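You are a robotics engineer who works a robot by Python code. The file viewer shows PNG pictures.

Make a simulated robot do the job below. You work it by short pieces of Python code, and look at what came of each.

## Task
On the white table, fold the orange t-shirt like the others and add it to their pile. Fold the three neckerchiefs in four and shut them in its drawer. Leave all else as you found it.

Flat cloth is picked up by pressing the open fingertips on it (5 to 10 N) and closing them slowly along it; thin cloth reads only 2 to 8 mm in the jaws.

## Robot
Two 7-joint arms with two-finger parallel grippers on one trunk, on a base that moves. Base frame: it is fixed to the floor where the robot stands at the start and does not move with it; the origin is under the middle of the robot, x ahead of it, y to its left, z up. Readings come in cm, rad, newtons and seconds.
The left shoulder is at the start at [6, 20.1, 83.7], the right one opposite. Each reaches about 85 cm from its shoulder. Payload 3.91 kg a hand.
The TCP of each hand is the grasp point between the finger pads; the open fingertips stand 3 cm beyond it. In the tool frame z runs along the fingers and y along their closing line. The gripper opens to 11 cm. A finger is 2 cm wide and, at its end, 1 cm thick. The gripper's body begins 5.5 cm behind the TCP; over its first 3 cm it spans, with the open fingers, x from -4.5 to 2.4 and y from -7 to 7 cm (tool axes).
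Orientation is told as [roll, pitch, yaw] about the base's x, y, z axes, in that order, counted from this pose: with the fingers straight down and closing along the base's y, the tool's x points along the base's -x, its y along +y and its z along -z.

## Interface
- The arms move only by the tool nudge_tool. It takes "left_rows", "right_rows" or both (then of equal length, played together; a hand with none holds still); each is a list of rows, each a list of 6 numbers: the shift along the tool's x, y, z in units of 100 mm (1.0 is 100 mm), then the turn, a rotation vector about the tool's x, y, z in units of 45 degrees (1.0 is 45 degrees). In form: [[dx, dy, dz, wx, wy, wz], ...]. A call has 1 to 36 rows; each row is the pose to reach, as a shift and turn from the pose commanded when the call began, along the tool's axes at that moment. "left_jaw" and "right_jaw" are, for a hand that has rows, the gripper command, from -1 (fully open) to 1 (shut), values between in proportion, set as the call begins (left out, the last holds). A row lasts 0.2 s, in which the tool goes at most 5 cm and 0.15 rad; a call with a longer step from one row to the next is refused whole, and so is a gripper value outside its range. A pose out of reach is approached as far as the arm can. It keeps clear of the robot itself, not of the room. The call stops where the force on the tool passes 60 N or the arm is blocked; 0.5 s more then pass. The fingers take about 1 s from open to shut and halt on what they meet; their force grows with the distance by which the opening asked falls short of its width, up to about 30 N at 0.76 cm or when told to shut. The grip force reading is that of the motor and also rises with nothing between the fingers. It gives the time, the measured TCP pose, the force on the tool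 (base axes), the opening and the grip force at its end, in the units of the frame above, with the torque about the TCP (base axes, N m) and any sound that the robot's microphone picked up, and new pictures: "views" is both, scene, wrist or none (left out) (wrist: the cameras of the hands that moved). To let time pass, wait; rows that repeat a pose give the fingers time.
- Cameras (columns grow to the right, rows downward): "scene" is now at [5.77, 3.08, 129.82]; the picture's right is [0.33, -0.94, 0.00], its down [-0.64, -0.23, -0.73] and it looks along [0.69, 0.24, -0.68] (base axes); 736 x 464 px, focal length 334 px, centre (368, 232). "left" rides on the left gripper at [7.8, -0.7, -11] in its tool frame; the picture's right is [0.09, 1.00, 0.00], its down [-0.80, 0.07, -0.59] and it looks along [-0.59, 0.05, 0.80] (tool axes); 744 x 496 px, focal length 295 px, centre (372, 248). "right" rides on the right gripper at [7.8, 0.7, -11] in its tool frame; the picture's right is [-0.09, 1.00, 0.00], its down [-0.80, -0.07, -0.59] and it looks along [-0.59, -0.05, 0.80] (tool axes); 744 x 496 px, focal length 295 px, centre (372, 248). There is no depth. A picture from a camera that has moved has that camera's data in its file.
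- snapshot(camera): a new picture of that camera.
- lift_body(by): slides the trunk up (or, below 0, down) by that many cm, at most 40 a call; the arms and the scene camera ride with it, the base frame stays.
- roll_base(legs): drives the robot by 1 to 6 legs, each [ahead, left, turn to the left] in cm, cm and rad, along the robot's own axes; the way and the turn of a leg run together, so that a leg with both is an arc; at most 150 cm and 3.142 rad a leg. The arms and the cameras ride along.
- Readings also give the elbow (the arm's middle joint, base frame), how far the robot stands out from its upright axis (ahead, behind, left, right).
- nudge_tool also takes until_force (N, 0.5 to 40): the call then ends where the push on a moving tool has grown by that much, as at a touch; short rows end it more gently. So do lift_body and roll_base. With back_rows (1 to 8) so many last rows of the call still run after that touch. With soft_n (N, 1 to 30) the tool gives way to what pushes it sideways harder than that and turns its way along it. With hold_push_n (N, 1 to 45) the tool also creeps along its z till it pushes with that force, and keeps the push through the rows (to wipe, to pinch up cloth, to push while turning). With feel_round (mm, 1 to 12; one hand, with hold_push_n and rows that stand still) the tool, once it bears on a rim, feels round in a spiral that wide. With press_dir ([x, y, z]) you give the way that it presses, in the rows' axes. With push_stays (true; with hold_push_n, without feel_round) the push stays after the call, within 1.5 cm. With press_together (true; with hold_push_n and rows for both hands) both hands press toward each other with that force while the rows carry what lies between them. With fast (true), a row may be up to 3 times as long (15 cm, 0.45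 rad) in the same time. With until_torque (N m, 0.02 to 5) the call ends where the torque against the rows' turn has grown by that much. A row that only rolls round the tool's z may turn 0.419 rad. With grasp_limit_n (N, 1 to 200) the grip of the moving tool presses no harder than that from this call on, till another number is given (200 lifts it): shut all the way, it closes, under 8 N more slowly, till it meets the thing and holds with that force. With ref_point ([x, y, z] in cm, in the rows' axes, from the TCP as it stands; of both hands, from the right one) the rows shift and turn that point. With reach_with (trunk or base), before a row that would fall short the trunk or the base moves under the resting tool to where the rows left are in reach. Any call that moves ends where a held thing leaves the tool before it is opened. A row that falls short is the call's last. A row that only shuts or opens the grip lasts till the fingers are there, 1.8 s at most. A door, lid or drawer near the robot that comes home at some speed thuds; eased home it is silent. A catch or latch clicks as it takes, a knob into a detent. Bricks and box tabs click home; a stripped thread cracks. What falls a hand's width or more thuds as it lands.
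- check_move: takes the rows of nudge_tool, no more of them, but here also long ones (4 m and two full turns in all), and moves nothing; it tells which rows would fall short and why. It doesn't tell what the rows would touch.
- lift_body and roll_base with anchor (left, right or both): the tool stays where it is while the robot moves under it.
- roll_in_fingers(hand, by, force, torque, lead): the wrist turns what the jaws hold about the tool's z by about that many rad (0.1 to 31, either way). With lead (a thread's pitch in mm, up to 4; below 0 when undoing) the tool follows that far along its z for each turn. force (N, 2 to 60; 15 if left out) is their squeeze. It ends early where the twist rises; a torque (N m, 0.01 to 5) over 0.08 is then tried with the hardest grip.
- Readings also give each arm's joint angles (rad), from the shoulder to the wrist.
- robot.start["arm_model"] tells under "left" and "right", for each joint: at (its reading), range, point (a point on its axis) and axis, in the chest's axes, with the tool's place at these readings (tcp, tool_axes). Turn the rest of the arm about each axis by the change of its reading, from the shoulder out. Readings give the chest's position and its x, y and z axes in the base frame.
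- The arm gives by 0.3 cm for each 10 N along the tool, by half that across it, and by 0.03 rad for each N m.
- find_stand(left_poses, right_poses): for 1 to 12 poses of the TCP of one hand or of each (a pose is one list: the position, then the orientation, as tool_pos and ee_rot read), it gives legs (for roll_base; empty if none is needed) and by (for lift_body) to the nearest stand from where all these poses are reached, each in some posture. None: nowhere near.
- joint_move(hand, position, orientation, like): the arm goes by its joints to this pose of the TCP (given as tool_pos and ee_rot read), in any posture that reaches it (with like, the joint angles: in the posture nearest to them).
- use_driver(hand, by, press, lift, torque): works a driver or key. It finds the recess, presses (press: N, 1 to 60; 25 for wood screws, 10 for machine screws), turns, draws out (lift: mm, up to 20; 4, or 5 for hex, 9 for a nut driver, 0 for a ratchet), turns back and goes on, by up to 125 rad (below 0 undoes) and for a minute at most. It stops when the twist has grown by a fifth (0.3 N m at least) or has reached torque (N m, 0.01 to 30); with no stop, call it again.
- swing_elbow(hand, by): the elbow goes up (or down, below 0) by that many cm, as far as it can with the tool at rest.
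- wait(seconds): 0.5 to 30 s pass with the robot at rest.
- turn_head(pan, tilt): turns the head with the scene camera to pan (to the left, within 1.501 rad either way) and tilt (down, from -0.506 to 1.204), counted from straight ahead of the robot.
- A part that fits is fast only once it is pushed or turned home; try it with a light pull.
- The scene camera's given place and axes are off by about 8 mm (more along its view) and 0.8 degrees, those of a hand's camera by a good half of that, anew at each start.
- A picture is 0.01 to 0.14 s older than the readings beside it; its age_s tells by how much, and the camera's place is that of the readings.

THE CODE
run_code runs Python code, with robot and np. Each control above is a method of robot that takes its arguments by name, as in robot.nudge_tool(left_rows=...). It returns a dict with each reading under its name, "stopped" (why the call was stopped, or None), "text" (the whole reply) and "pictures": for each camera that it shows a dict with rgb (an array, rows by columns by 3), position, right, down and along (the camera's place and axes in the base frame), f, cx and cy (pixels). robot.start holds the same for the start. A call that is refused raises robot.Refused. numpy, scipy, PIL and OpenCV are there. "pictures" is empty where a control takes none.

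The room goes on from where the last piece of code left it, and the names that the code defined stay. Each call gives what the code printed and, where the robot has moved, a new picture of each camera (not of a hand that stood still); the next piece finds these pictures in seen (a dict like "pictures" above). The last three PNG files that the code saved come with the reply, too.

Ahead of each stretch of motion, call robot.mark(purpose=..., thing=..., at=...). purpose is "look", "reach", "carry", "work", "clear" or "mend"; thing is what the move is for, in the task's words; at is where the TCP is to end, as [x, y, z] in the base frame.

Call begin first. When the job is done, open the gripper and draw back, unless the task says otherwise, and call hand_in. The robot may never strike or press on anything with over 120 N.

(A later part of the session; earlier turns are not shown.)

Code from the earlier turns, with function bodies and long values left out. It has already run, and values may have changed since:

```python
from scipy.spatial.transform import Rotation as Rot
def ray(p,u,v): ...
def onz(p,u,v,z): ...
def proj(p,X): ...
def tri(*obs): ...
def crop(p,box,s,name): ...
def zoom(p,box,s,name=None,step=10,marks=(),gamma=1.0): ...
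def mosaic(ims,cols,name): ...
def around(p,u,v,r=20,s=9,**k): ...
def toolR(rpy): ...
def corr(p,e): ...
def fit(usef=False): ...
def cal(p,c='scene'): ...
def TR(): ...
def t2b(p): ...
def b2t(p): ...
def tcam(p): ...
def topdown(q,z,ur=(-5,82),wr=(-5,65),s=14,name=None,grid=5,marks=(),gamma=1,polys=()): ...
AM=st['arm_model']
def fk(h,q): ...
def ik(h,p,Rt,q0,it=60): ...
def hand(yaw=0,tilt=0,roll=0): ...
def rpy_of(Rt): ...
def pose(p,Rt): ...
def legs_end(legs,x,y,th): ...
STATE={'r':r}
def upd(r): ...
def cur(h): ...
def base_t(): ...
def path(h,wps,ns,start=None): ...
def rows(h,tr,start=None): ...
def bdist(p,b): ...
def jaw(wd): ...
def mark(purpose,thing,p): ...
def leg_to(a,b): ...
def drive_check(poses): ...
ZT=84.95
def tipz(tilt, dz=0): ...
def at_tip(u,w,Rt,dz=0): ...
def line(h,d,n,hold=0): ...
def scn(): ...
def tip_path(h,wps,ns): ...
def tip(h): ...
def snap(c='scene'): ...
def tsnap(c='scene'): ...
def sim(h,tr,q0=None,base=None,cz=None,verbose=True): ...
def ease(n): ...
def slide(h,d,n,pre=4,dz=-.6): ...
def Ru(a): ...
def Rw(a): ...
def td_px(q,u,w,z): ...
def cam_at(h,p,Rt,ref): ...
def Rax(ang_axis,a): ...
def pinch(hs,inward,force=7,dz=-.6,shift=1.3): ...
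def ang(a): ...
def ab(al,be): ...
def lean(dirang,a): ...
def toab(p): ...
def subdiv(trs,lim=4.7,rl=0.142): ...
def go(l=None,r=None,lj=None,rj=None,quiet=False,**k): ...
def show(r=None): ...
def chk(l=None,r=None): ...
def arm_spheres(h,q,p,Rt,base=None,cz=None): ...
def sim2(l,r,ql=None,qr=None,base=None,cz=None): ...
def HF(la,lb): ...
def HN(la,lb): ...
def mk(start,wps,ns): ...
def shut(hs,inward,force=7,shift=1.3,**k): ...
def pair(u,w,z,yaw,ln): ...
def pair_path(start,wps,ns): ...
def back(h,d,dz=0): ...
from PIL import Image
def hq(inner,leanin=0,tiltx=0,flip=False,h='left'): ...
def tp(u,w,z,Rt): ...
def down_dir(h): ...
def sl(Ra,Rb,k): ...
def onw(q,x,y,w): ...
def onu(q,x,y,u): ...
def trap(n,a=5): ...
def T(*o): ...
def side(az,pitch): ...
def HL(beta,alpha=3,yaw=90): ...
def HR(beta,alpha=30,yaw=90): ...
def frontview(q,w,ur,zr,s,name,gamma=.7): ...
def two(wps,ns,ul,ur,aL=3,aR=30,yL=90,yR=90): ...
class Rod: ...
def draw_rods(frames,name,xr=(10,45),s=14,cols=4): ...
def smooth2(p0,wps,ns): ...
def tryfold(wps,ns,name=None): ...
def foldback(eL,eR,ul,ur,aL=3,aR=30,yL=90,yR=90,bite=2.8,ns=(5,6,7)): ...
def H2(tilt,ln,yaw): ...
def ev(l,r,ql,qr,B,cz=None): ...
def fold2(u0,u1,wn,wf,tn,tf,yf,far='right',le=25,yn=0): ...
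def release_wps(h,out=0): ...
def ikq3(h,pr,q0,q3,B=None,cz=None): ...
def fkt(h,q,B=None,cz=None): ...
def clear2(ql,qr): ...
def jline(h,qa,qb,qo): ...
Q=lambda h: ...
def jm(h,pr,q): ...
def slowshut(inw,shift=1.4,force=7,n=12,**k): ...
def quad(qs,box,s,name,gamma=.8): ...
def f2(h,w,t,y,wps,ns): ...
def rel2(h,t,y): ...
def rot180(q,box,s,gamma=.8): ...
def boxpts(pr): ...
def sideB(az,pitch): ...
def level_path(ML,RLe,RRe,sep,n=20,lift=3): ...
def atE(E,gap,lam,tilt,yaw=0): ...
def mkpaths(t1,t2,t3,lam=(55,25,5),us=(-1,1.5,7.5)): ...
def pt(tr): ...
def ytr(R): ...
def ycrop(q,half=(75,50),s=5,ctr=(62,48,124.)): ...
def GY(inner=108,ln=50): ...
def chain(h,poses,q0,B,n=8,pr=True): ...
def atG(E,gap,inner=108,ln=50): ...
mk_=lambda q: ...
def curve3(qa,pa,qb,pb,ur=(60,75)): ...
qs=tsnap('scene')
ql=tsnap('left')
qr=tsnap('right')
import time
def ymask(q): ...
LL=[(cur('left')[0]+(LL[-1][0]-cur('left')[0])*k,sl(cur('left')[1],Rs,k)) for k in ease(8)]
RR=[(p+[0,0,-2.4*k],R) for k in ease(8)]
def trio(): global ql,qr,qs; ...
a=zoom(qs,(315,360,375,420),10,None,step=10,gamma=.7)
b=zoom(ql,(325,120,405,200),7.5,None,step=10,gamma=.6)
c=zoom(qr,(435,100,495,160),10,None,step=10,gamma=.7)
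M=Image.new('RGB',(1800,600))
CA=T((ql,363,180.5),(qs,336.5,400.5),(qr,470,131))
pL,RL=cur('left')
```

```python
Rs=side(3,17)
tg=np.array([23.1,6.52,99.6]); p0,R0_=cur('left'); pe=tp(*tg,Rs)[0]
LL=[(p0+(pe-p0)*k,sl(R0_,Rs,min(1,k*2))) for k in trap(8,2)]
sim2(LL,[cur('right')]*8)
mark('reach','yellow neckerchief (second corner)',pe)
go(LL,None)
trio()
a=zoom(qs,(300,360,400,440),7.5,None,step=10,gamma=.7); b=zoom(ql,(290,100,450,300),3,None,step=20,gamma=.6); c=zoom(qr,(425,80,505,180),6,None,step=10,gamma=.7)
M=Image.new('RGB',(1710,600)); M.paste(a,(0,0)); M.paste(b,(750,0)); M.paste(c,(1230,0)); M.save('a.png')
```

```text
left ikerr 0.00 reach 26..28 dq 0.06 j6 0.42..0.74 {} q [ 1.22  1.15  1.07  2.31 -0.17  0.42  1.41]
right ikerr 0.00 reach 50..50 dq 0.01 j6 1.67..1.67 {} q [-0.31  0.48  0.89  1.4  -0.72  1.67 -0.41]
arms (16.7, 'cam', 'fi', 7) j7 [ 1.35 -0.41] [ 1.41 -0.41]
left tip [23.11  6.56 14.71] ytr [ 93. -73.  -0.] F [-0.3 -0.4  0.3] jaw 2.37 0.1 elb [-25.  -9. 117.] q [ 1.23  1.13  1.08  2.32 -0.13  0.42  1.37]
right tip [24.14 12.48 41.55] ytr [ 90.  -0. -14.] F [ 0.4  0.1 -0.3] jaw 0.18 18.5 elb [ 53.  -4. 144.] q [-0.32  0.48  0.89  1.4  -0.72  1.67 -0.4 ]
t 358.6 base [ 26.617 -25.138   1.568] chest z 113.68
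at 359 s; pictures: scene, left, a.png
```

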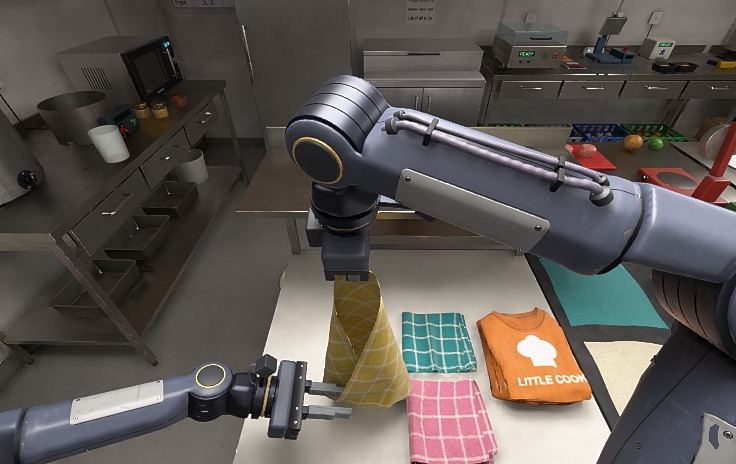

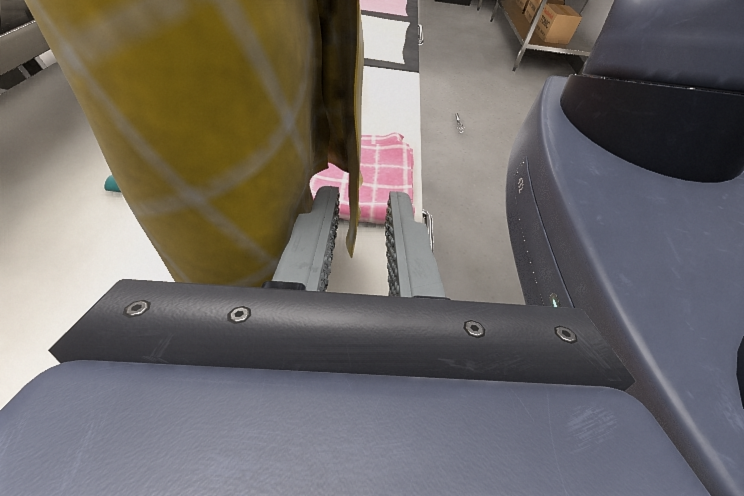

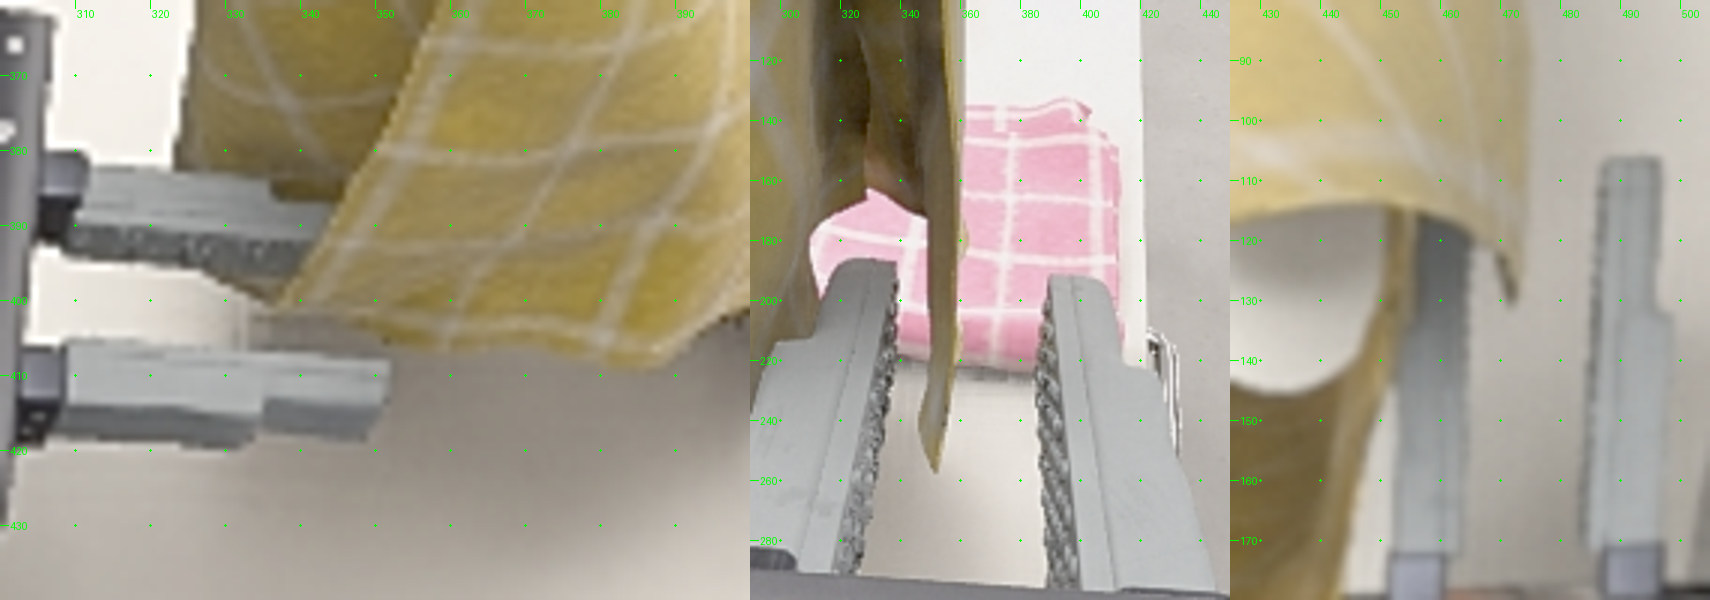

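```python
go([cur('left')],None,lj=1,grasp_limit_n=20)
trio(); zoom(ql,(290,100,450,300),4,'a.png',step=20,gamma=.6)
UL,UR,W0=4.2,33.7,3.3
def spread(n=28):
    pl,Rl=cur('left');pr,Rr=cur('right'); tl=pl+Rl@[0,0,3.];tr_=pr+Rr@[0,0,3.]
    M0=(tl+tr_)/2; d0=tr_-tl; s0=np.linalg.norm(d0); d0/=s0
    rv=np.cross(d0,[1,0,0]); rv=rv/np.linalg.norm(rv)*np.arccos(d0[0]); ML=np.array([(UL+UR)/2,W0,120]); l=[];r=[]
    ks=trap(n,4); kr=np.r_[trap(n-2,2),1,1]
    for k,k2 in zip(ks,kr):
        M=M0+(ML-M0)*k+[0,0,3*np.sin(np.pi*k)]; d=Rot.from_rotvec(rv*k).apply(d0); s=s0+(UR-UL-s0)*k**2-.5*np.sin(np.pi*k)
        l.append(tp(*(M-d*s/2),sl(Rl,HL(10,0,90),k))); r.append(tp(*(M+d*s/2),HR(14-4*k,33*k,90-180*k2)))
    return l,r,s0
LL,RR,s0=spread(); print(s0,len(subdiv({'left':LL,'right':RR})['left']))
ql_,qr_=sim2(LL,RR)
print(np.c_[pt(LL),pt(RR)][::3])
for b,a in((45,30),(38,25),(35,25),(35,20)):
    P=boxpts(tp(33.7,11.3,ZT+2.2,HR(b,a,-90))); print(b,a,(P[P[:,2].argmin()]-[0,0,ZT]).round(1))
```

```text
left tip [23.07  6.56 14.68] ytr [ 92. -73.  -1.] F [-0.3 -0.9  0.2] jaw 0.18 18.1 elb [-25.  -9. 117.] q [ 1.23  1.13  1.07  2.32 -0.13  0.42  1.37]
right tip [24.13 12.47 41.55] ytr [ 90.  -0. -14.] F [ 0.5  0.2 -0.3] jaw 0.18 18.2 elb [ 53.  -4. 144.] q [-0.32  0.48  0.89  1.4  -0.72  1.67 -0.4 ]
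t 361.7 base [ 26.617 -25.138   1.568] chest z 113.68
27.52245414567105 28
left ikerr 0.00 reach 25..35 dq 0.14 j6 0.41..1.63 {} q [ 1.81  0.45  2.54  2.01 -0.62  1.63  2.33]
right ikerr 0.00 reach 32..50 dq 0.11 j6 1.11..1.66 {} q [ 0.15 -0.3   0.46  2.11  0.34  1.11  1.67]
arms (16.7, 'cam', 'fi', 0) j7 [ 1.38 -0.37] [2.33 1.7 ]
[[22.9  6.5 14.8 24.3 12.4 41.7]
 [20.9  6.1 16.3 25.5 11.9 42.7]
 [17.8  5.5 18.9 27.4 11.  43.9]
 [14.9  4.9 21.7 29.2  9.9 44.4]
 [12.2  4.5 24.4 30.7  8.8 44.2]
 [ 9.8  4.1 27.  32.   7.7 43.1]
 [ 7.6  3.8 29.5 33.   6.4 41.3]
 [ 5.9  3.6 31.9 33.6  5.1 38.9]
 [ 4.6  3.4 34.1 33.8  3.9 36.3]
 [ 4.2  3.3 35.  33.7  3.3 35. ]]
45 30 [41.8  2.7  0.9]
38 25 [41.4  2.2  2.5]
35 25 [41.4  2.2  2.9]
35 20 [40.8  1.9  3.5]
at 362 s; pictures: scene, left, a.png
```

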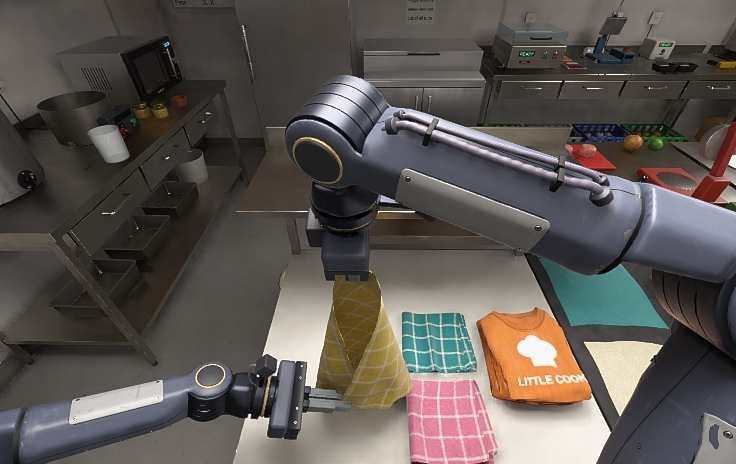

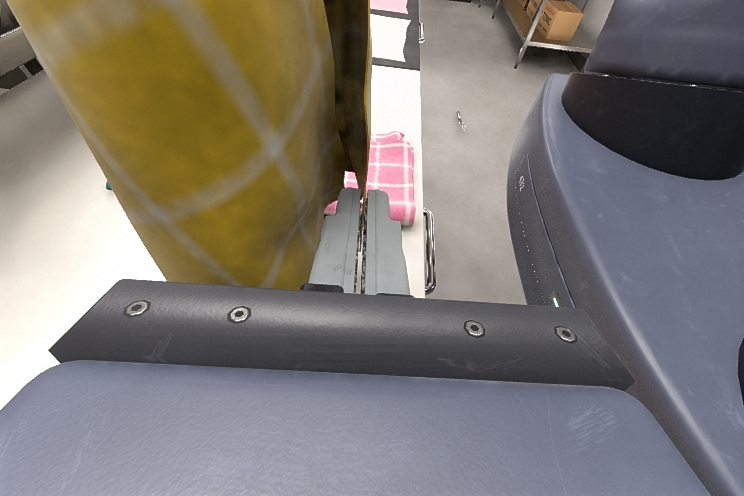

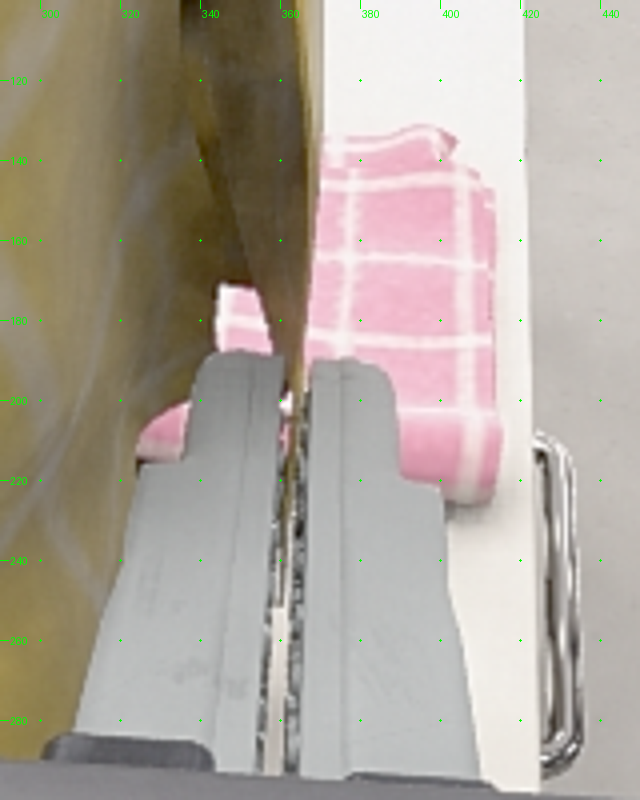

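```python
print(robot.check_move(left_rows=rows('left',LL),right_rows=rows('right',RR))['text'][:400])
mark('work','yellow neckerchief (spread it)',RR[-1][0])
go(LL,RR)
trio(); frontview(qs,W0,(-5,50),(82,128),18,'a.png')
```

```text
right hand would fall short: row 26, 27, 28 (row 26: joint 1, 7 at its end (1 is at the shoulder); short by 0.1 cm and 0.244 rad; another posture of the arm reaches the last pose; with reach_with the robot looks for a place from which the rows are in reach)
left tip [ 4.23  3.28 35.01] ytr [ 90.  -0. -10.] F [ 0.3 -0.  -0.2] jaw 0.18 18.4 elb [-18. -22. 137.] q [ 1.77  0.47  2.52  2.01 -0.63  1.66  2.35]
right tip [33.7   3.22 35.08] ytr [-83. -32.  12.] F [-0.2  0.2  0.2] jaw 0.18 17.9 elb [ 57. -29. 144.] q [ 0.11 -0.3   0.45  2.11  0.34  1.1   1.7 ]
t 368.2 base [ 26.617 -25.138   1.568] chest z 113.59
at 368 s; pictures: scene, right, left, a.png
```

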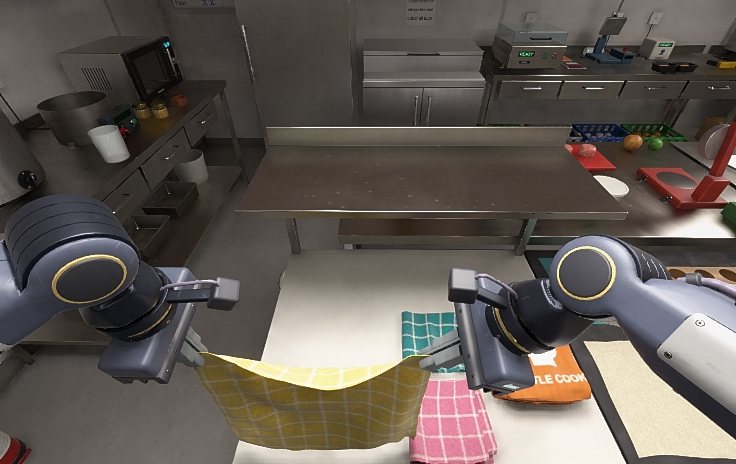

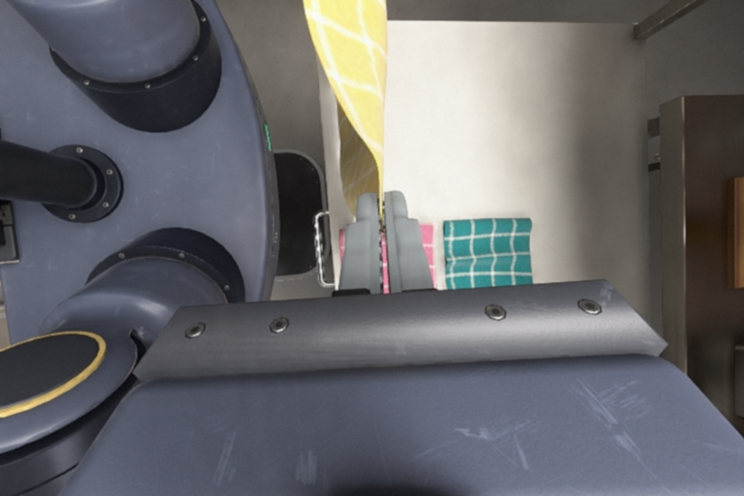

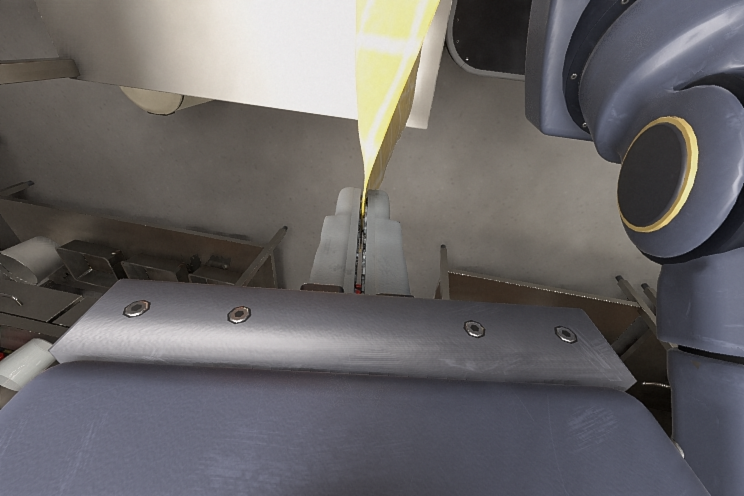

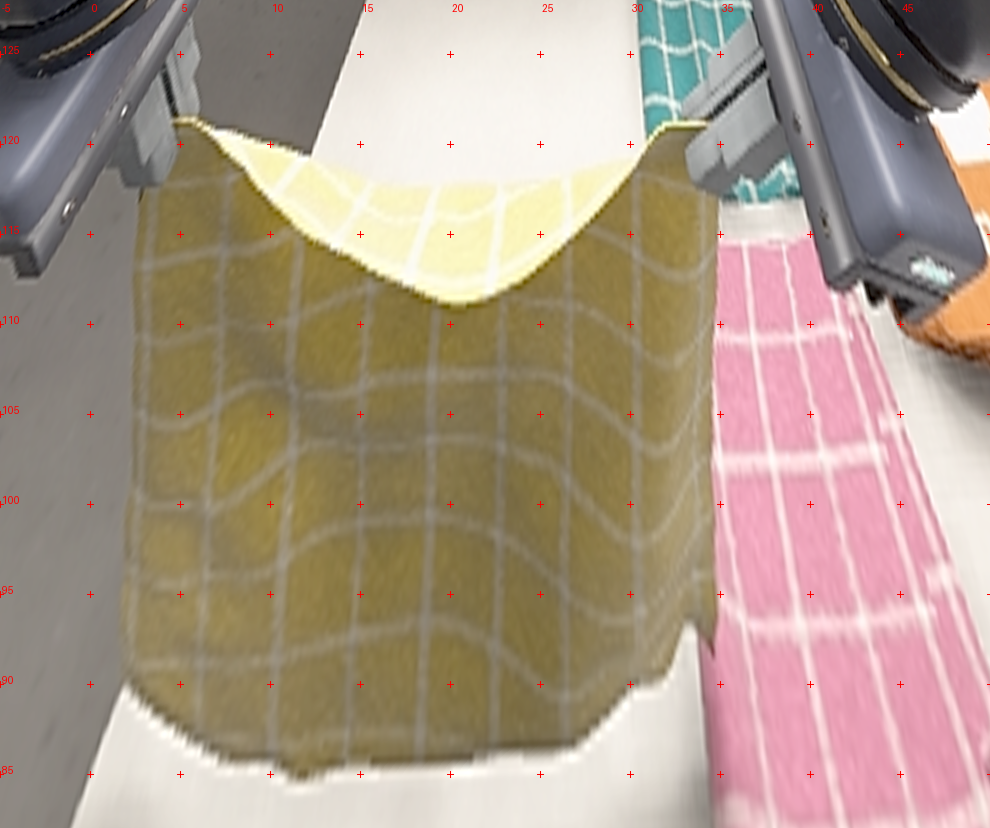

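```python
UL,UR=4.1,34.35
wps=[(W0+5.5,31,20),(W0+14.5,23.5,32),(W0+25,17,38)]
LL,RR=two(wps,[6,6,7],UL,UR,aL=0,aR=30,yL=90,yR=-90)
ql_,qr_=sim2(LL,RR)
print(robot.check_move(left_rows=rows('left',LL),right_rows=rows('right',RR))['text'][:400])
l2=mk(LL[-1],[(UL,22,12.2,HL(40,0,90)),(UL,15.9,6.2,HL(41,0,90)),(UL,11.4,1.75,HL(42,0,90))],[5,6,7])
r2=mk(RR[-1],[(UR,22,12.2,HR(37,28,-90)),(UR,15.9,6.4,HR(36,26,-90)),(UR,11.4,2.2,HR(35,24,-90))],[5,6,7])
sim2(l2,r2,ql_,qr_)
print(robot.check_move(left_rows=rows('left',(LL+l2)[1::2]+l2[-1:]),right_rows=rows('right',(RR+r2)[1::2]+r2[-1:]))['text'][:400])
```

```text
left ikerr 4.01 reach 29..34 dq 0.77 j6 0.11..1.61 {} q [ 2.22 -0.8   1.89  2.05  1.63  0.42  0.08]
right ikerr 0.00 reach 29..35 dq 0.09 j6 0.04..1.07 {} q [0.27 0.57 0.42 1.99 0.15 0.04 1.15]
arms (17.1, 'cam', 'cam', 5) j7 [0.08 1.15] [2.37 1.67]
every row is in reach
left ikerr 8.17 reach 17..32 dq 0.16 j6 0.41..1.39 {'top': (3.9, 'body', 17)} q [ 2.22 -1.44  2.11  2.62  2.83  1.39 -0.7 ]
right ikerr 0.00 reach 21..34 dq 0.06 j6 -0.81..-0.01 {} q [ 0.35  0.96  0.33  2.5   0.03 -0.81  1.08]
arms (11.3, 'el', 'fo', 10) j7 [-0.7   1.08] [-0.08  1.14]
every row is in reach
at 369 s; pictures: scene
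```

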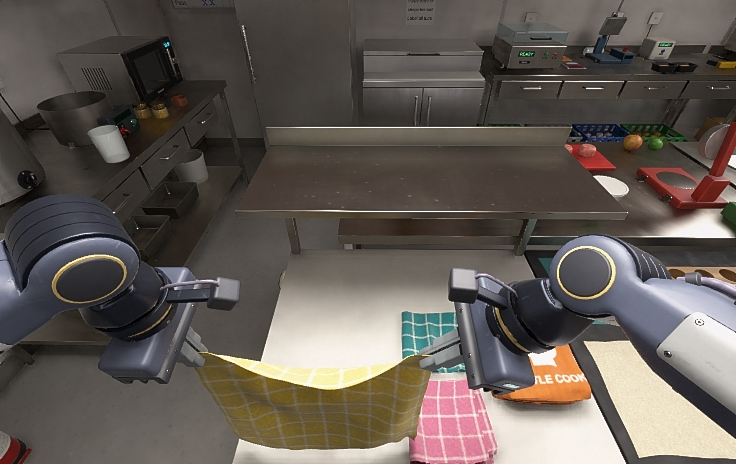

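```python
def trace(h,tr,q0,B=None,every=3):
    B=B or base_t(); q=np.array(q0); Rb=Rot.from_euler('z',B[2]).as_matrix(); ob=np.array([B[0],B[1],STATE['r']['chest position'][2]]); dq=0;em=0
    for i,(p,R) in enumerate(tr):
        qo=q; q,e,er,pts=ik(h,Rb.T@(p-ob),Rb.T@R,q); dq=max(dq,np.abs(q-qo).max()); em=max(em,e)
        if every and (i%every==0 or i==len(tr)-1): print('  ',i,q.round(2),(Rb@pts[3]+ob).round(0),round(e,2))
    return q,round(dq,2),round(em,2)
print(np.array(AM['left']['range']).round(2).tolist())
for q3 in (2.52,2.4,2.3,2.2,2.1,2.0,1.8):
    q,e,el=ikq3('left',cur('left'),Q('left'),q3); print(q3,q.round(2),round(e,2),el,'->',[np.round(x,2) for x in trace('left',LL+l2,q,every=0)])
trace('left',LL,Q('left'),every=2)
```

```text
[[-2.25, 2.25], [-1.47, 2.06], [-2.57, 2.57], [0.03, 2.65], [-2.86, 2.86], [-2.01, 2.01], [-3.0, 3.0]]
2.52 [ 1.79  0.45  2.52  2.01 -0.62  1.64  2.34] 0.0 [-17. -22. 137.] -> [array([ 2.22, -1.44,  2.11,  2.62,  2.83,  1.39, -0.7 ]), np.float64(0.77), np.float64(8.17)]
2.4 [ 1.5   0.56  2.4   2.01 -0.71  1.76  2.49] 0.0 [-20. -18. 134.] -> [array([ 1.41,  1.48,  1.  ,  2.59, -2.83,  1.35,  2.94]), np.float64(0.11), np.float64(0.28)]
2.3 [ 1.13  0.78  2.3   2.01 -0.84  1.98  2.74] 1.43 [-20. -16. 134.] -> [array([ 1.44,  1.53,  1.03,  2.59, -2.83,  1.37,  2.87]), np.float64(0.09), np.float64(0.18)]
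2.2 [ 1.15  0.73  2.2   2.01 -0.87  1.89  2.67] 3.93 [-18. -17. 137.] -> [array([ 1.41,  1.48,  1.01,  2.59, -2.83,  1.35,  2.93]), np.float64(0.14), np.float64(0.27)]
2.1 [ 1.09  0.71  2.1   2.01 -0.9   1.84  2.68] 5.72 [-17. -17. 138.] -> [array([ 1.41,  1.48,  1.  ,  2.59, -2.83,  1.35,  2.94]), np.float64(0.24), np.float64(0.28)]
2.0 [ 0.96  0.72  2.    2.01 -0.95  1.84  2.76] 6.98 [-16. -14. 138.] -> [array([ 1.42,  1.51,  1.02,  2.59, -2.83,  1.36,  2.9 ]), np.float64(0.34), np.float64(0.23)]
1.8 [ 1.35  0.09  1.8   2.01 -0.65  1.21  2.31] 11.17 [-15. -14. 139.] -> [array([ 1.41,  1.48,  1.  ,  2.59, -2.83,  1.35,  2.94]), np.float64(0.6), np.float64(0.28)]
   0 [ 1.76  0.46  2.5   2.03 -0.66  1.61  2.35] [-18. -22. 137.] 0.0
   2 [ 1.76  0.47  2.46  2.07 -0.72  1.52  2.35] [-18. -22. 137.] 0.0
   4 [ 1.76  0.46  2.41  2.11 -0.78  1.4   2.35] [-18. -22. 137.] 0.0
   6 [ 1.76  0.43  2.32  2.15 -0.85  1.26  2.36] [-17. -22. 138.] 0.0
   8 [ 1.73  0.35  2.17  2.2  -0.94  1.04  2.37] [-15. -21. 140.] 0.0
   10 [ 1.66  0.19  1.91  2.22 -0.97  0.74  2.37] [-11. -20. 143.] 0.0
   12 [ 1.89 -0.18  1.89  2.21 -0.49  0.33  1.94] [  0. -17. 147.] 0.0
   14 [ 2.22 -0.3   2.15  2.17 -0.3   0.19  1.77] [  3. -13. 147.] 0.02
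   16 [ 2.22 -0.45  2.17  2.12  0.64  0.11  0.87] [  7. -10. 146.] 4.01
   18 [ 2.22 -0.8   1.89  2.05  1.63  0.42  0.08] [ 17.  -5. 142.] 0.08
at 369 s; pictures: none, as the robot has not moved
```

```python
for q3 in (2.50,2.48,2.46,2.44,2.42,2.40):
    q,e,el=ikq3('left',cur('left'),Q('left'),q3); a=trace('left',LL,q,every=0); b=trace('left',l2,a[0],every=0)
    print(q3,q.round(2),el,'\n    lay',a[0].round(2),a[1:],'\n    fold',b[0].round(2),b[1:])
q,e,el=ikq3('left',cur('left'),Q('left'),2.42); trace('left',LL+l2,q,every=3)
```

```text
2.5 [ 1.75  0.46  2.5   2.01 -0.63  1.65  2.36] [-18. -22. 137.] 
    lay [ 0.74  0.58  0.93  2.05 -1.72  0.69  2.85] (np.float64(0.35), np.float64(0.0)) 
    fold [ 1.41  1.48  1.    2.59 -2.83  1.35  2.94] (np.float64(0.13), np.float64(0.28))
2.48 [ 1.71  0.48  2.48  2.01 -0.65  1.67  2.38] [-18. -21. 137.] 
    lay [ 0.76  0.59  0.96  2.05 -1.73  0.7   2.84] (np.float64(0.32), np.float64(0.0)) 
    fold [ 1.41  1.48  1.    2.59 -2.83  1.35  2.94] (np.float64(0.13), np.float64(0.28))
2.46 [ 1.66  0.49  2.46  2.01 -0.66  1.68  2.4 ] [-19. -21. 136.] 
    lay [ 0.8   0.63  1.02  2.05 -1.74  0.75  2.83] (np.float64(0.24), np.float64(0.0)) 
    fold [ 1.41  1.48  1.    2.59 -2.83  1.35  2.94] (np.float64(0.13), np.float64(0.28))
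2.44 [ 1.61  0.51  2.44  2.01 -0.67  1.71  2.43] [-19. -20. 136.] 
    lay [ 0.84  0.67  1.08  2.05 -1.76  0.8   2.82] (np.float64(0.18), np.float64(0.0)) 
    fold [ 1.41  1.48  1.    2.59 -2.83  1.35  2.94] (np.float64(0.12), np.float64(0.28))
2.42 [ 1.56  0.54  2.42  2.01 -0.69  1.73  2.46] [-20. -19. 135.] 
    lay [ 0.88  0.72  1.16  2.05 -1.78  0.86  2.8 ] (np.float64(0.14), np.float64(0.0)) 
    fold [ 1.41  1.48  1.    2.59 -2.83  1.35  2.94] (np.float64(0.1), np.float64(0.28))
2.4 [ 1.5   0.56  2.4   2.01 -0.71  1.76  2.49] [-20. -18. 134.] 
    lay [ 0.91  0.78  1.23  2.05 -1.81  0.93  2.78] (np.float64(0.11), np.float64(0.0)) 
    fold [ 1.41  1.48  1.    2.59 -2.83  1.35  2.94] (np.float64(0.09), np.float64(0.28))
   0 [ 1.56  0.54  2.41  2.03 -0.72  1.7   2.46] [-20. -19. 135.] 0.0
   3 [ 1.56  0.56  2.35  2.09 -0.83  1.57  2.46] [-20. -19. 135.] 0.0
   6 [ 1.54  0.55  2.23  2.15 -0.96  1.39  2.47] [-20. -19. 135.] 0.0
   9 [ 1.46  0.49  1.96  2.21 -1.14  1.11  2.51] [-19. -17. 136.] 0.0
   12 [ 1.22  0.45  1.56  2.21 -1.36  0.88  2.63] [-17. -14. 137.] 0.0
   15 [ 0.99  0.58  1.29  2.15 -1.6   0.86  2.75] [-18.  -9. 135.] 0.0
   18 [ 0.88  0.72  1.16  2.05 -1.78  0.86  2.8 ] [-18.  -5. 132.] 0.0
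   21 [ 0.97  0.78  1.19  2.22 -1.99  0.9   2.97] [-20.  -6. 130.] 0.0
   24 [ 1.11  1.03  1.32  2.35 -2.19  1.14  2.97] [-24.  -6. 121.] 0.0
   27 [ 1.2   1.21  1.28  2.46 -2.38  1.26  2.97] [-25.  -8. 115.] 0.0
   30 [ 1.27  1.32  1.19  2.53 -2.55  1.31  2.97] [-26.  -9. 111.] 0.0
   33 [ 1.33  1.4   1.09  2.57 -2.71  1.33  2.97] [-26. -11. 108.] 0.0
   36 [ 1.41  1.48  1.    2.59 -2.83  1.35  2.94] [-26. -14. 105.] 0.28
at 369 s; pictures: none, as the robot has not moved
```

```python
q0,_,_=ikq3('left',cur('left'),Q('left'),2.44)
for e in (9,12):
  for be in (32,38):
    for al in (-10,0,12):
      for yw in (90,102):
        w0=e-5.7
        A=tip_path('left',[(UL,w0+5.5,31,HL(20,0,90)),(UL,w0+14.5,23.5,HL(30,al/2,90)),(UL,w0+25,17,HL(36,al,yw))],[6,6,7])
        Bp=mk(A[-1],[(UL,e+13,12.2,HL(be,al,yw)),(UL,e+6.9,6.2,HL(be,al,yw)),(UL,e+2.4,1.75,HL(be,al,yw))],[5,6,7])
        a=trace('left',A,q0,every=0); b=trace('left',Bp,a[0],every=0)
        print(e,be,al,yw,'lay',a[0].round(2),a[1],'fold',b[0].round(2),b[1],b[2])
```

```text
9 32 -10 90 lay [ 0.63  0.67  0.96  2.02 -1.76  1.    2.92] 0.28 fold [ 1.15  1.55  1.14  2.53 -2.56  1.74  2.97] 0.11 0.0
9 32 -10 102 lay [ 0.84  1.11  1.45  2.02 -1.99  1.48  2.97] 0.3 fold [ 1.23  1.76  1.23  2.53 -2.65  1.86  2.97] 0.07 0.0
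9 32 0 90 lay [ 0.82  0.67  1.08  2.02 -1.69  0.81  2.76] 0.16 fold [ 1.27  1.33  1.11  2.53 -2.48  1.32  2.97] 0.12 0.0
9 32 0 102 lay [ 0.82  0.66  1.07  2.02 -1.68  0.8   2.97] 0.16 fold [ 1.37  1.55  1.23  2.53 -2.49  1.48  2.97] 0.13 0.0
9 32 12 90 lay [ 1.05  0.77  1.26  1.99 -1.53  0.7   2.45] 0.12 fold [ 1.38  1.08  1.02  2.48 -2.43  0.78  2.95] 0.08 0.0
9 32 12 102 lay [ 1.04  0.76  1.24  1.99 -1.52  0.68  2.66] 0.12 fold [ 1.47  1.23  1.14  2.48 -2.35  0.91  2.97] 0.09 0.0
9 38 -10 90 lay [ 0.63  0.67  0.96  2.02 -1.76  1.    2.92] 0.28 fold [ 1.2   1.61  1.05  2.57 -2.77  1.74  2.97] 0.18 0.0
9 38 -10 102 lay [ 0.84  1.11  1.45  2.02 -1.99  1.48  2.97] 0.3 fold [ 1.29  1.78  1.13  2.57 -2.83  1.81  2.97] 0.1 0.26
9 38 0 90 lay [ 0.82  0.67  1.08  2.02 -1.69  0.81  2.76] 0.16 fold [ 1.34  1.41  1.05  2.57 -2.69  1.34  2.97] 0.13 0.0
9 38 0 102 lay [ 0.82  0.66  1.07  2.02 -1.68  0.8   2.97] 0.16 fold [ 1.44  1.59  1.15  2.57 -2.69  1.44  2.97] 0.2 0.0
9 38 12 90 lay [ 1.05  0.77  1.26  1.99 -1.53  0.7   2.45] 0.12 fold [ 1.47  1.18  1.    2.52 -2.65  0.81  2.96] 0.1 0.0
9 38 12 102 lay [ 1.04  0.76  1.24  1.99 -1.52  0.68  2.66] 0.12 fold [ 1.56  1.33  1.11  2.52 -2.55  0.91  2.96] 0.1 0.0
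12 32 -10 90 lay [ 0.58  0.71  0.92  1.91 -1.74  0.99  2.86] 0.22 fold [ 1.1   1.49  1.15  2.43 -2.49  1.66  2.97] 0.13 0.0
12 32 -10 102 lay [ 0.75  0.96  1.26  1.91 -1.9   1.28  2.97] 0.22 fold [ 1.18  1.71  1.27  2.43 -2.59  1.8   2.97] 0.11 0.0
12 32 0 90 lay [ 0.75  0.71  1.02  1.91 -1.65  0.81  2.69] 0.17 fold [ 1.2   1.28  1.11  2.44 -2.42  1.25  2.97] 0.11 0.0
12 32 0 102 lay [ 0.74  0.7   1.    1.91 -1.65  0.8   2.91] 0.17 fold [ 1.3   1.52  1.25  2.44 -2.44  1.43  2.97] 0.13 0.0
12 32 12 90 lay [ 0.94  0.78  1.16  1.88 -1.47  0.67  2.39] 0.12 fold [ 1.27  1.04  0.99  2.39 -2.38  0.72  2.97] 0.09 0.0
12 32 12 102 lay [ 0.93  0.76  1.14  1.88 -1.45  0.65  2.59] 0.12 fold [ 1.38  1.21  1.14  2.39 -2.29  0.88  2.97] 0.09 0.0
12 38 -10 90 lay [ 0.58  0.71  0.92  1.91 -1.74  0.99  2.86] 0.22 fold [ 1.15  1.56  1.09  2.48 -2.7   1.67  2.97] 0.16 0.0
12 38 -10 102 lay [ 0.75  0.96  1.26  1.91 -1.9   1.28  2.97] 0.22 fold [ 1.24  1.75  1.19  2.48 -2.78  1.76  2.97] 0.15 0.0
12 38 0 90 lay [ 0.75  0.71  1.02  1.91 -1.65  0.81  2.69] 0.17 fold [ 1.27  1.38  1.08  2.49 -2.62  1.29  2.97] 0.11 0.0
12 38 0 102 lay [ 0.74  0.7   1.    1.91 -1.65  0.8   2.91] 0.17 fold [ 1.36  1.57  1.19  2.49 -2.63  1.41  2.97] 0.21 0.0
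12 38 12 90 lay [ 0.94  0.78  1.16  1.88 -1.47  0.67  2.39] 0.12 fold [ 1.38  1.16  1.01  2.44 -2.58  0.78  2.97] 0.1 0.0
12 38 12 102 lay [ 0.93  0.76  1.14  1.88 -1.45  0.65  2.59] 0.12 fold [ 1.47  1.31  1.13  2.44 -2.49  0.89  2.97] 0.11 0.0
at 369 s; pictures: none, as the robot has not moved
```

```python
e=10.5; w0=e-5.7
for al in (8,12):
  A=tip_path('left',[(UL,w0+5.5,31,HL(19,al,90)),(UL,w0+14.5,23.5,HL(29,al,90)),(UL,w0+25,17,HL(36,al,90))],[6,6,7])
  Bp=mk(A[-1],[(UL,e+13,12.2,HL(36,al,90)),(UL,e+6.9,6.2,HL(36,al,90)),(UL,e+2.4,1.75,HL(36,al,90))],[5,6,7])
  for q3 in (2.54,2.52,2.5):
    q0=ikq3('left',cur('left'),Q('left'),q3)[0]
    a=trace('left',A,q0,every=0); b=trace('left',Bp,a[0],every=0)
    print(al,q3,'lay',a[0].round(2),a[1],'fold',b[0].round(2),b[1],b[2])
  trace('left',A,Q('left'),every=3)
```

```text
8 2.54 lay [ 0.78  0.58  0.9   1.95 -1.43  0.52  2.51] 0.22 fold [ 1.36  1.2   1.04  2.49 -2.55  0.96  2.97] 0.14 0.0
8 2.52 lay [ 0.82  0.61  0.96  1.95 -1.47  0.56  2.52] 0.18 fold [ 1.36  1.2   1.04  2.49 -2.55  0.96  2.97] 0.1 0.0
8 2.5 lay [ 0.86  0.65  1.03  1.95 -1.5   0.61  2.53] 0.15 fold [ 1.36  1.2   1.04  2.49 -2.55  0.96  2.97] 0.09 0.0
   0 [ 1.76  0.47  2.48  2.02 -0.65  1.6   2.33] [-18. -22. 137.] 0.0
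   3 [ 1.74  0.49  2.36  2.05 -0.72  1.43  2.27] [-18. -22. 136.] 0.0
   6 [ 1.7   0.48  2.19  2.08 -0.79  1.21  2.23] [-18. -21. 136.] 0.0
   9 [ 1.56  0.39  1.87  2.12 -0.88  0.91  2.21] [-16. -19. 139.] 0.0
   12 [ 1.22  0.37  1.42  2.11 -1.03  0.68  2.27] [-15. -15. 139.] 0.0
   15 [ 0.98  0.5   1.15  2.05 -1.28  0.62  2.42] [-16. -10. 137.] 0.0
   18 [ 0.85  0.64  1.01  1.95 -1.49  0.59  2.53] [-17.  -6. 134.] 0.0
12 2.54 lay [ 0.88  0.63  1.    1.94 -1.36  0.51  2.38] 0.15 fold [ 1.39  1.13  1.01  2.47 -2.55  0.78  2.97] 0.13 0.0
12 2.52 lay [ 0.92  0.67  1.06  1.94 -1.4   0.56  2.4 ] 0.13 fold [ 1.39  1.13  1.01  2.47 -2.55  0.78  2.97] 0.11 0.0
12 2.5 lay [ 0.95  0.71  1.12  1.94 -1.44  0.61  2.41] 0.12 fold [ 1.39  1.13  1.01  2.47 -2.55  0.78  2.97] 0.1 0.0
   0 [ 1.76  0.48  2.48  2.02 -0.65  1.6   2.33] [-18. -22. 137.] 0.0
   3 [ 1.74  0.53  2.35  2.05 -0.7   1.42  2.25] [-19. -22. 135.] 0.0
   6 [ 1.69  0.54  2.17  2.08 -0.78  1.21  2.19] [-20. -21. 135.] 0.0
   9 [ 1.55  0.49  1.88  2.11 -0.89  0.94  2.18] [-19. -19. 136.] 0.0
   12 [ 1.31  0.49  1.52  2.1  -1.05  0.73  2.23] [-18. -15. 136.] 0.0
   15 [ 1.08  0.58  1.26  2.03 -1.25  0.64  2.33] [-18. -11. 135.] 0.0
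   18 [ 0.94  0.7   1.1   1.94 -1.43  0.59  2.41] [-19.  -6. 132.] 0.0
at 369 s; pictures: none, as the robot has not moved
```

```python
wps=[(w0+5.5,31,19),(w0+14.5,23.5,29),(w0+25,17,36)]
LL,RR=two(wps,[7,6,7],UL,UR,aL=10,aR=30,yL=90,yR=-90)
sim2(LL,RR)
c=robot.check_move(left_rows=rows('left',LL),right_rows=rows('right',RR))['text']; print(c[:300])
if 'every row' in c:
    mark('work','yellow neckerchief (lay it down)',RR[-1][0])
    go(LL,RR)
    trio(); topdown(qs,ZT,(-5,55),(-3,42),18,'a.png')
```

```text
left ikerr 0.00 reach 32..37 dq 0.14 j6 0.59..1.61 {} q [ 0.9   0.67  1.06  1.94 -1.46  0.59  2.47]
right ikerr 0.00 reach 31..37 dq 0.08 j6 0.12..1.08 {} q [0.24 0.59 0.39 1.91 0.03 0.12 1.3 ]
arms (17.6, 'cam', 'cam', 0) j7 [2.19 1.3 ] [2.47 1.68]
every row is in reach
left tip [ 4.17 29.95 17.04] ytr [ 84.  -8. -36.] F [ 0.1 -0.   0.2] jaw 0.18 17.2 elb [-18.  -6. 132.] q [ 0.94  0.7   1.12  1.95 -1.48  0.62  2.46]
right tip [34.28 29.91 16.92] ytr [-71. -24.  40.] F [-0.4 -0.   0.2] jaw 0.18 18.1 elb [ 61.  -1. 139.] q [0.23 0.59 0.39 1.92 0.04 0.11 1.29]
t 374.1 base [ 26.617 -25.138   1.568] chest z 113.66
at 374 s; pictures: scene, right, left, a.png
```

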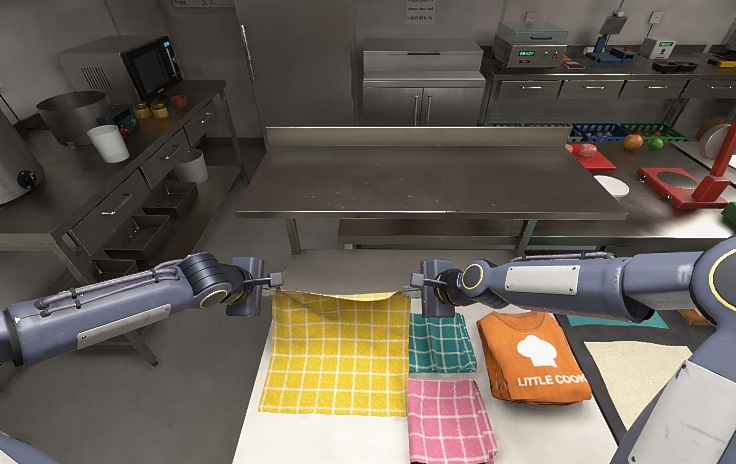

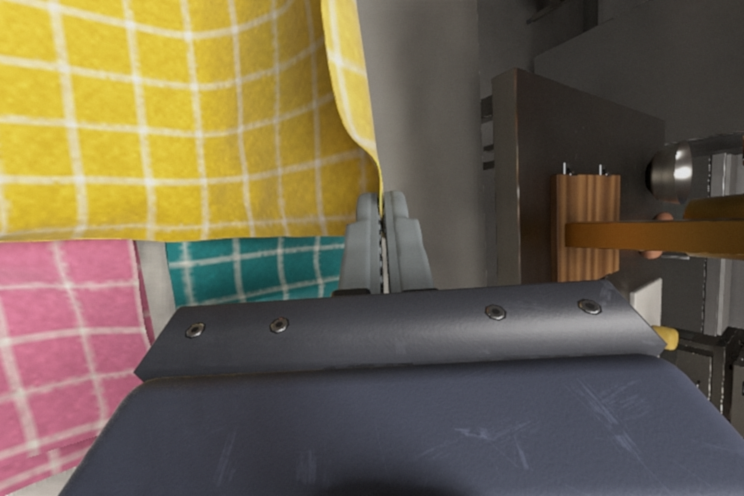

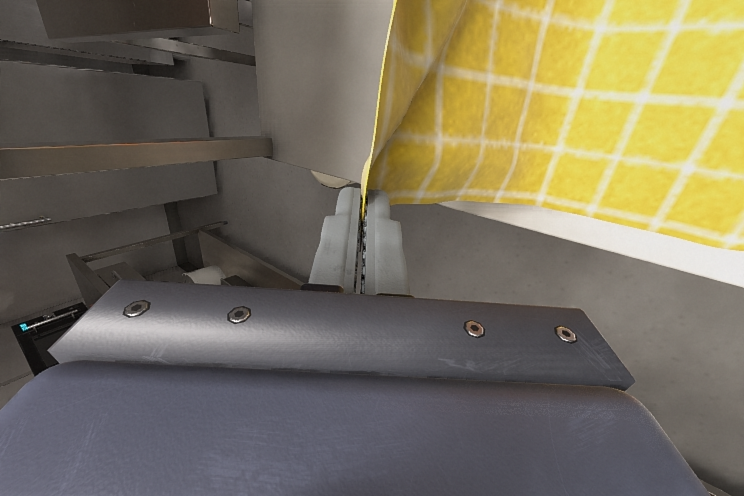

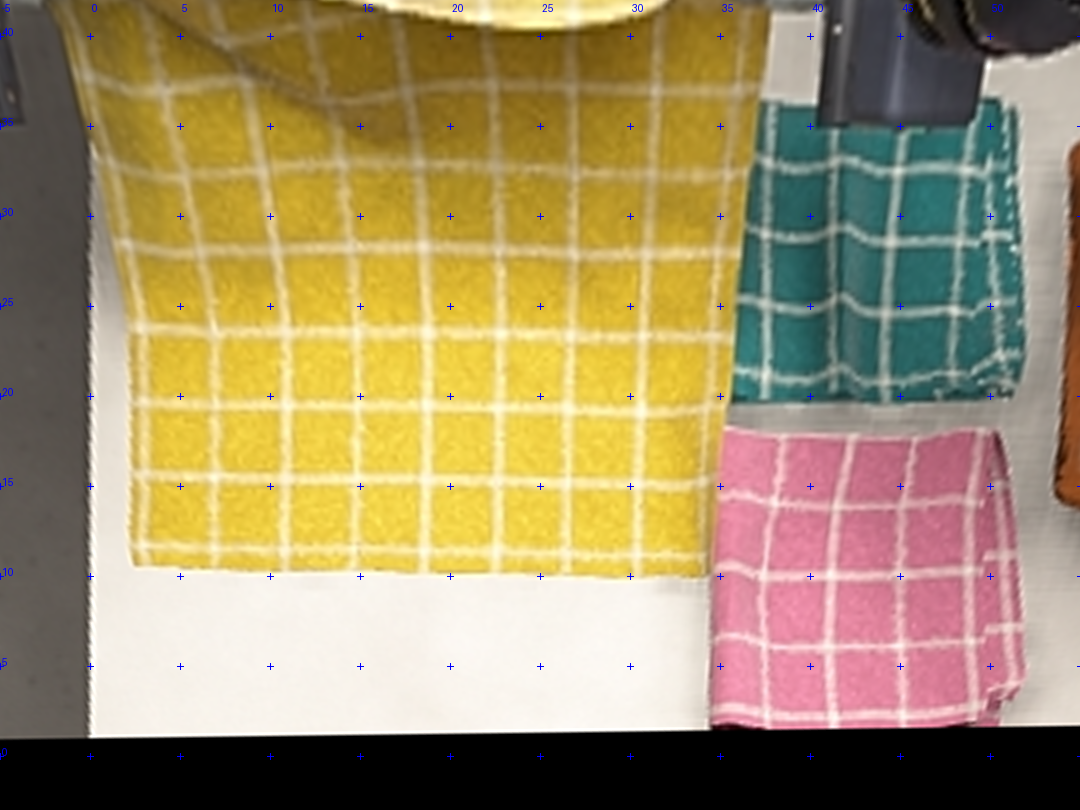

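```python
eL,eR=10.6,10.0
LL=tip_path('left',[(4.1,eL+13,12.2,HL(36,10,90)),(4.1,eL+6.9,6.2,HL(37,8,90)),(4.1,eL+2.5,1.75,HL(38,6,90))],[5,6,7])
RR=tip_path('right',[(34.3,eR+13,12.2,HR(36,28,-90)),(34.2,eR+6.8,6.4,HR(36,26,-90)),(34.15,eR+2.3,2.15,HR(35,24,-90))],[5,6,7])
sim2(LL,RR)
c=robot.check_move(left_rows=rows('left',LL),right_rows=rows('right',RR))['text']; print(c[:300])
if 'every row' in c:
    mark('work','yellow neckerchief (first fold)',RR[-1][0])
    go(LL,RR)
    trio(); topdown(qs,ZT,(-5,55),(-3,42),18,'a.png')
```

```text
left ikerr 0.00 reach 20..35 dq 0.10 j6 0.54..1.05 {} q [ 1.37  1.27  1.04  2.51 -2.63  1.05  2.97]
right ikerr 0.00 reach 22..36 dq 0.06 j6 -0.78..0.07 {'top': (3.9, 'body', 17)} q [ 0.26  0.93  0.25  2.47 -0.02 -0.78  1.19]
arms (16.7, 'cam', 'cam', 17) j7 [2.53 1.19] [2.97 1.28]
every row is in reach
left tip [ 4.08 13.11  1.77] ytr [ 86.  -5. -38.] F [ 0.2 -0.2  0.1] jaw 0.18 18.1 elb [-26. -16. 107.] q [ 1.47  1.43  1.16  2.51 -2.58  1.15  2.77]
right tip [34.03 12.31  2.14] ytr [-76. -19.  38.] F [-0.2  0.5  0.1] jaw 0.18 17.8 elb [ 59.   7. 131.] q [ 0.2   0.94  0.21  2.48 -0.03 -0.81  1.24]
t 378.1 base [ 26.617 -25.138   1.568] chest z 113.58
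at 378 s; pictures: scene, right, left, a.png
```

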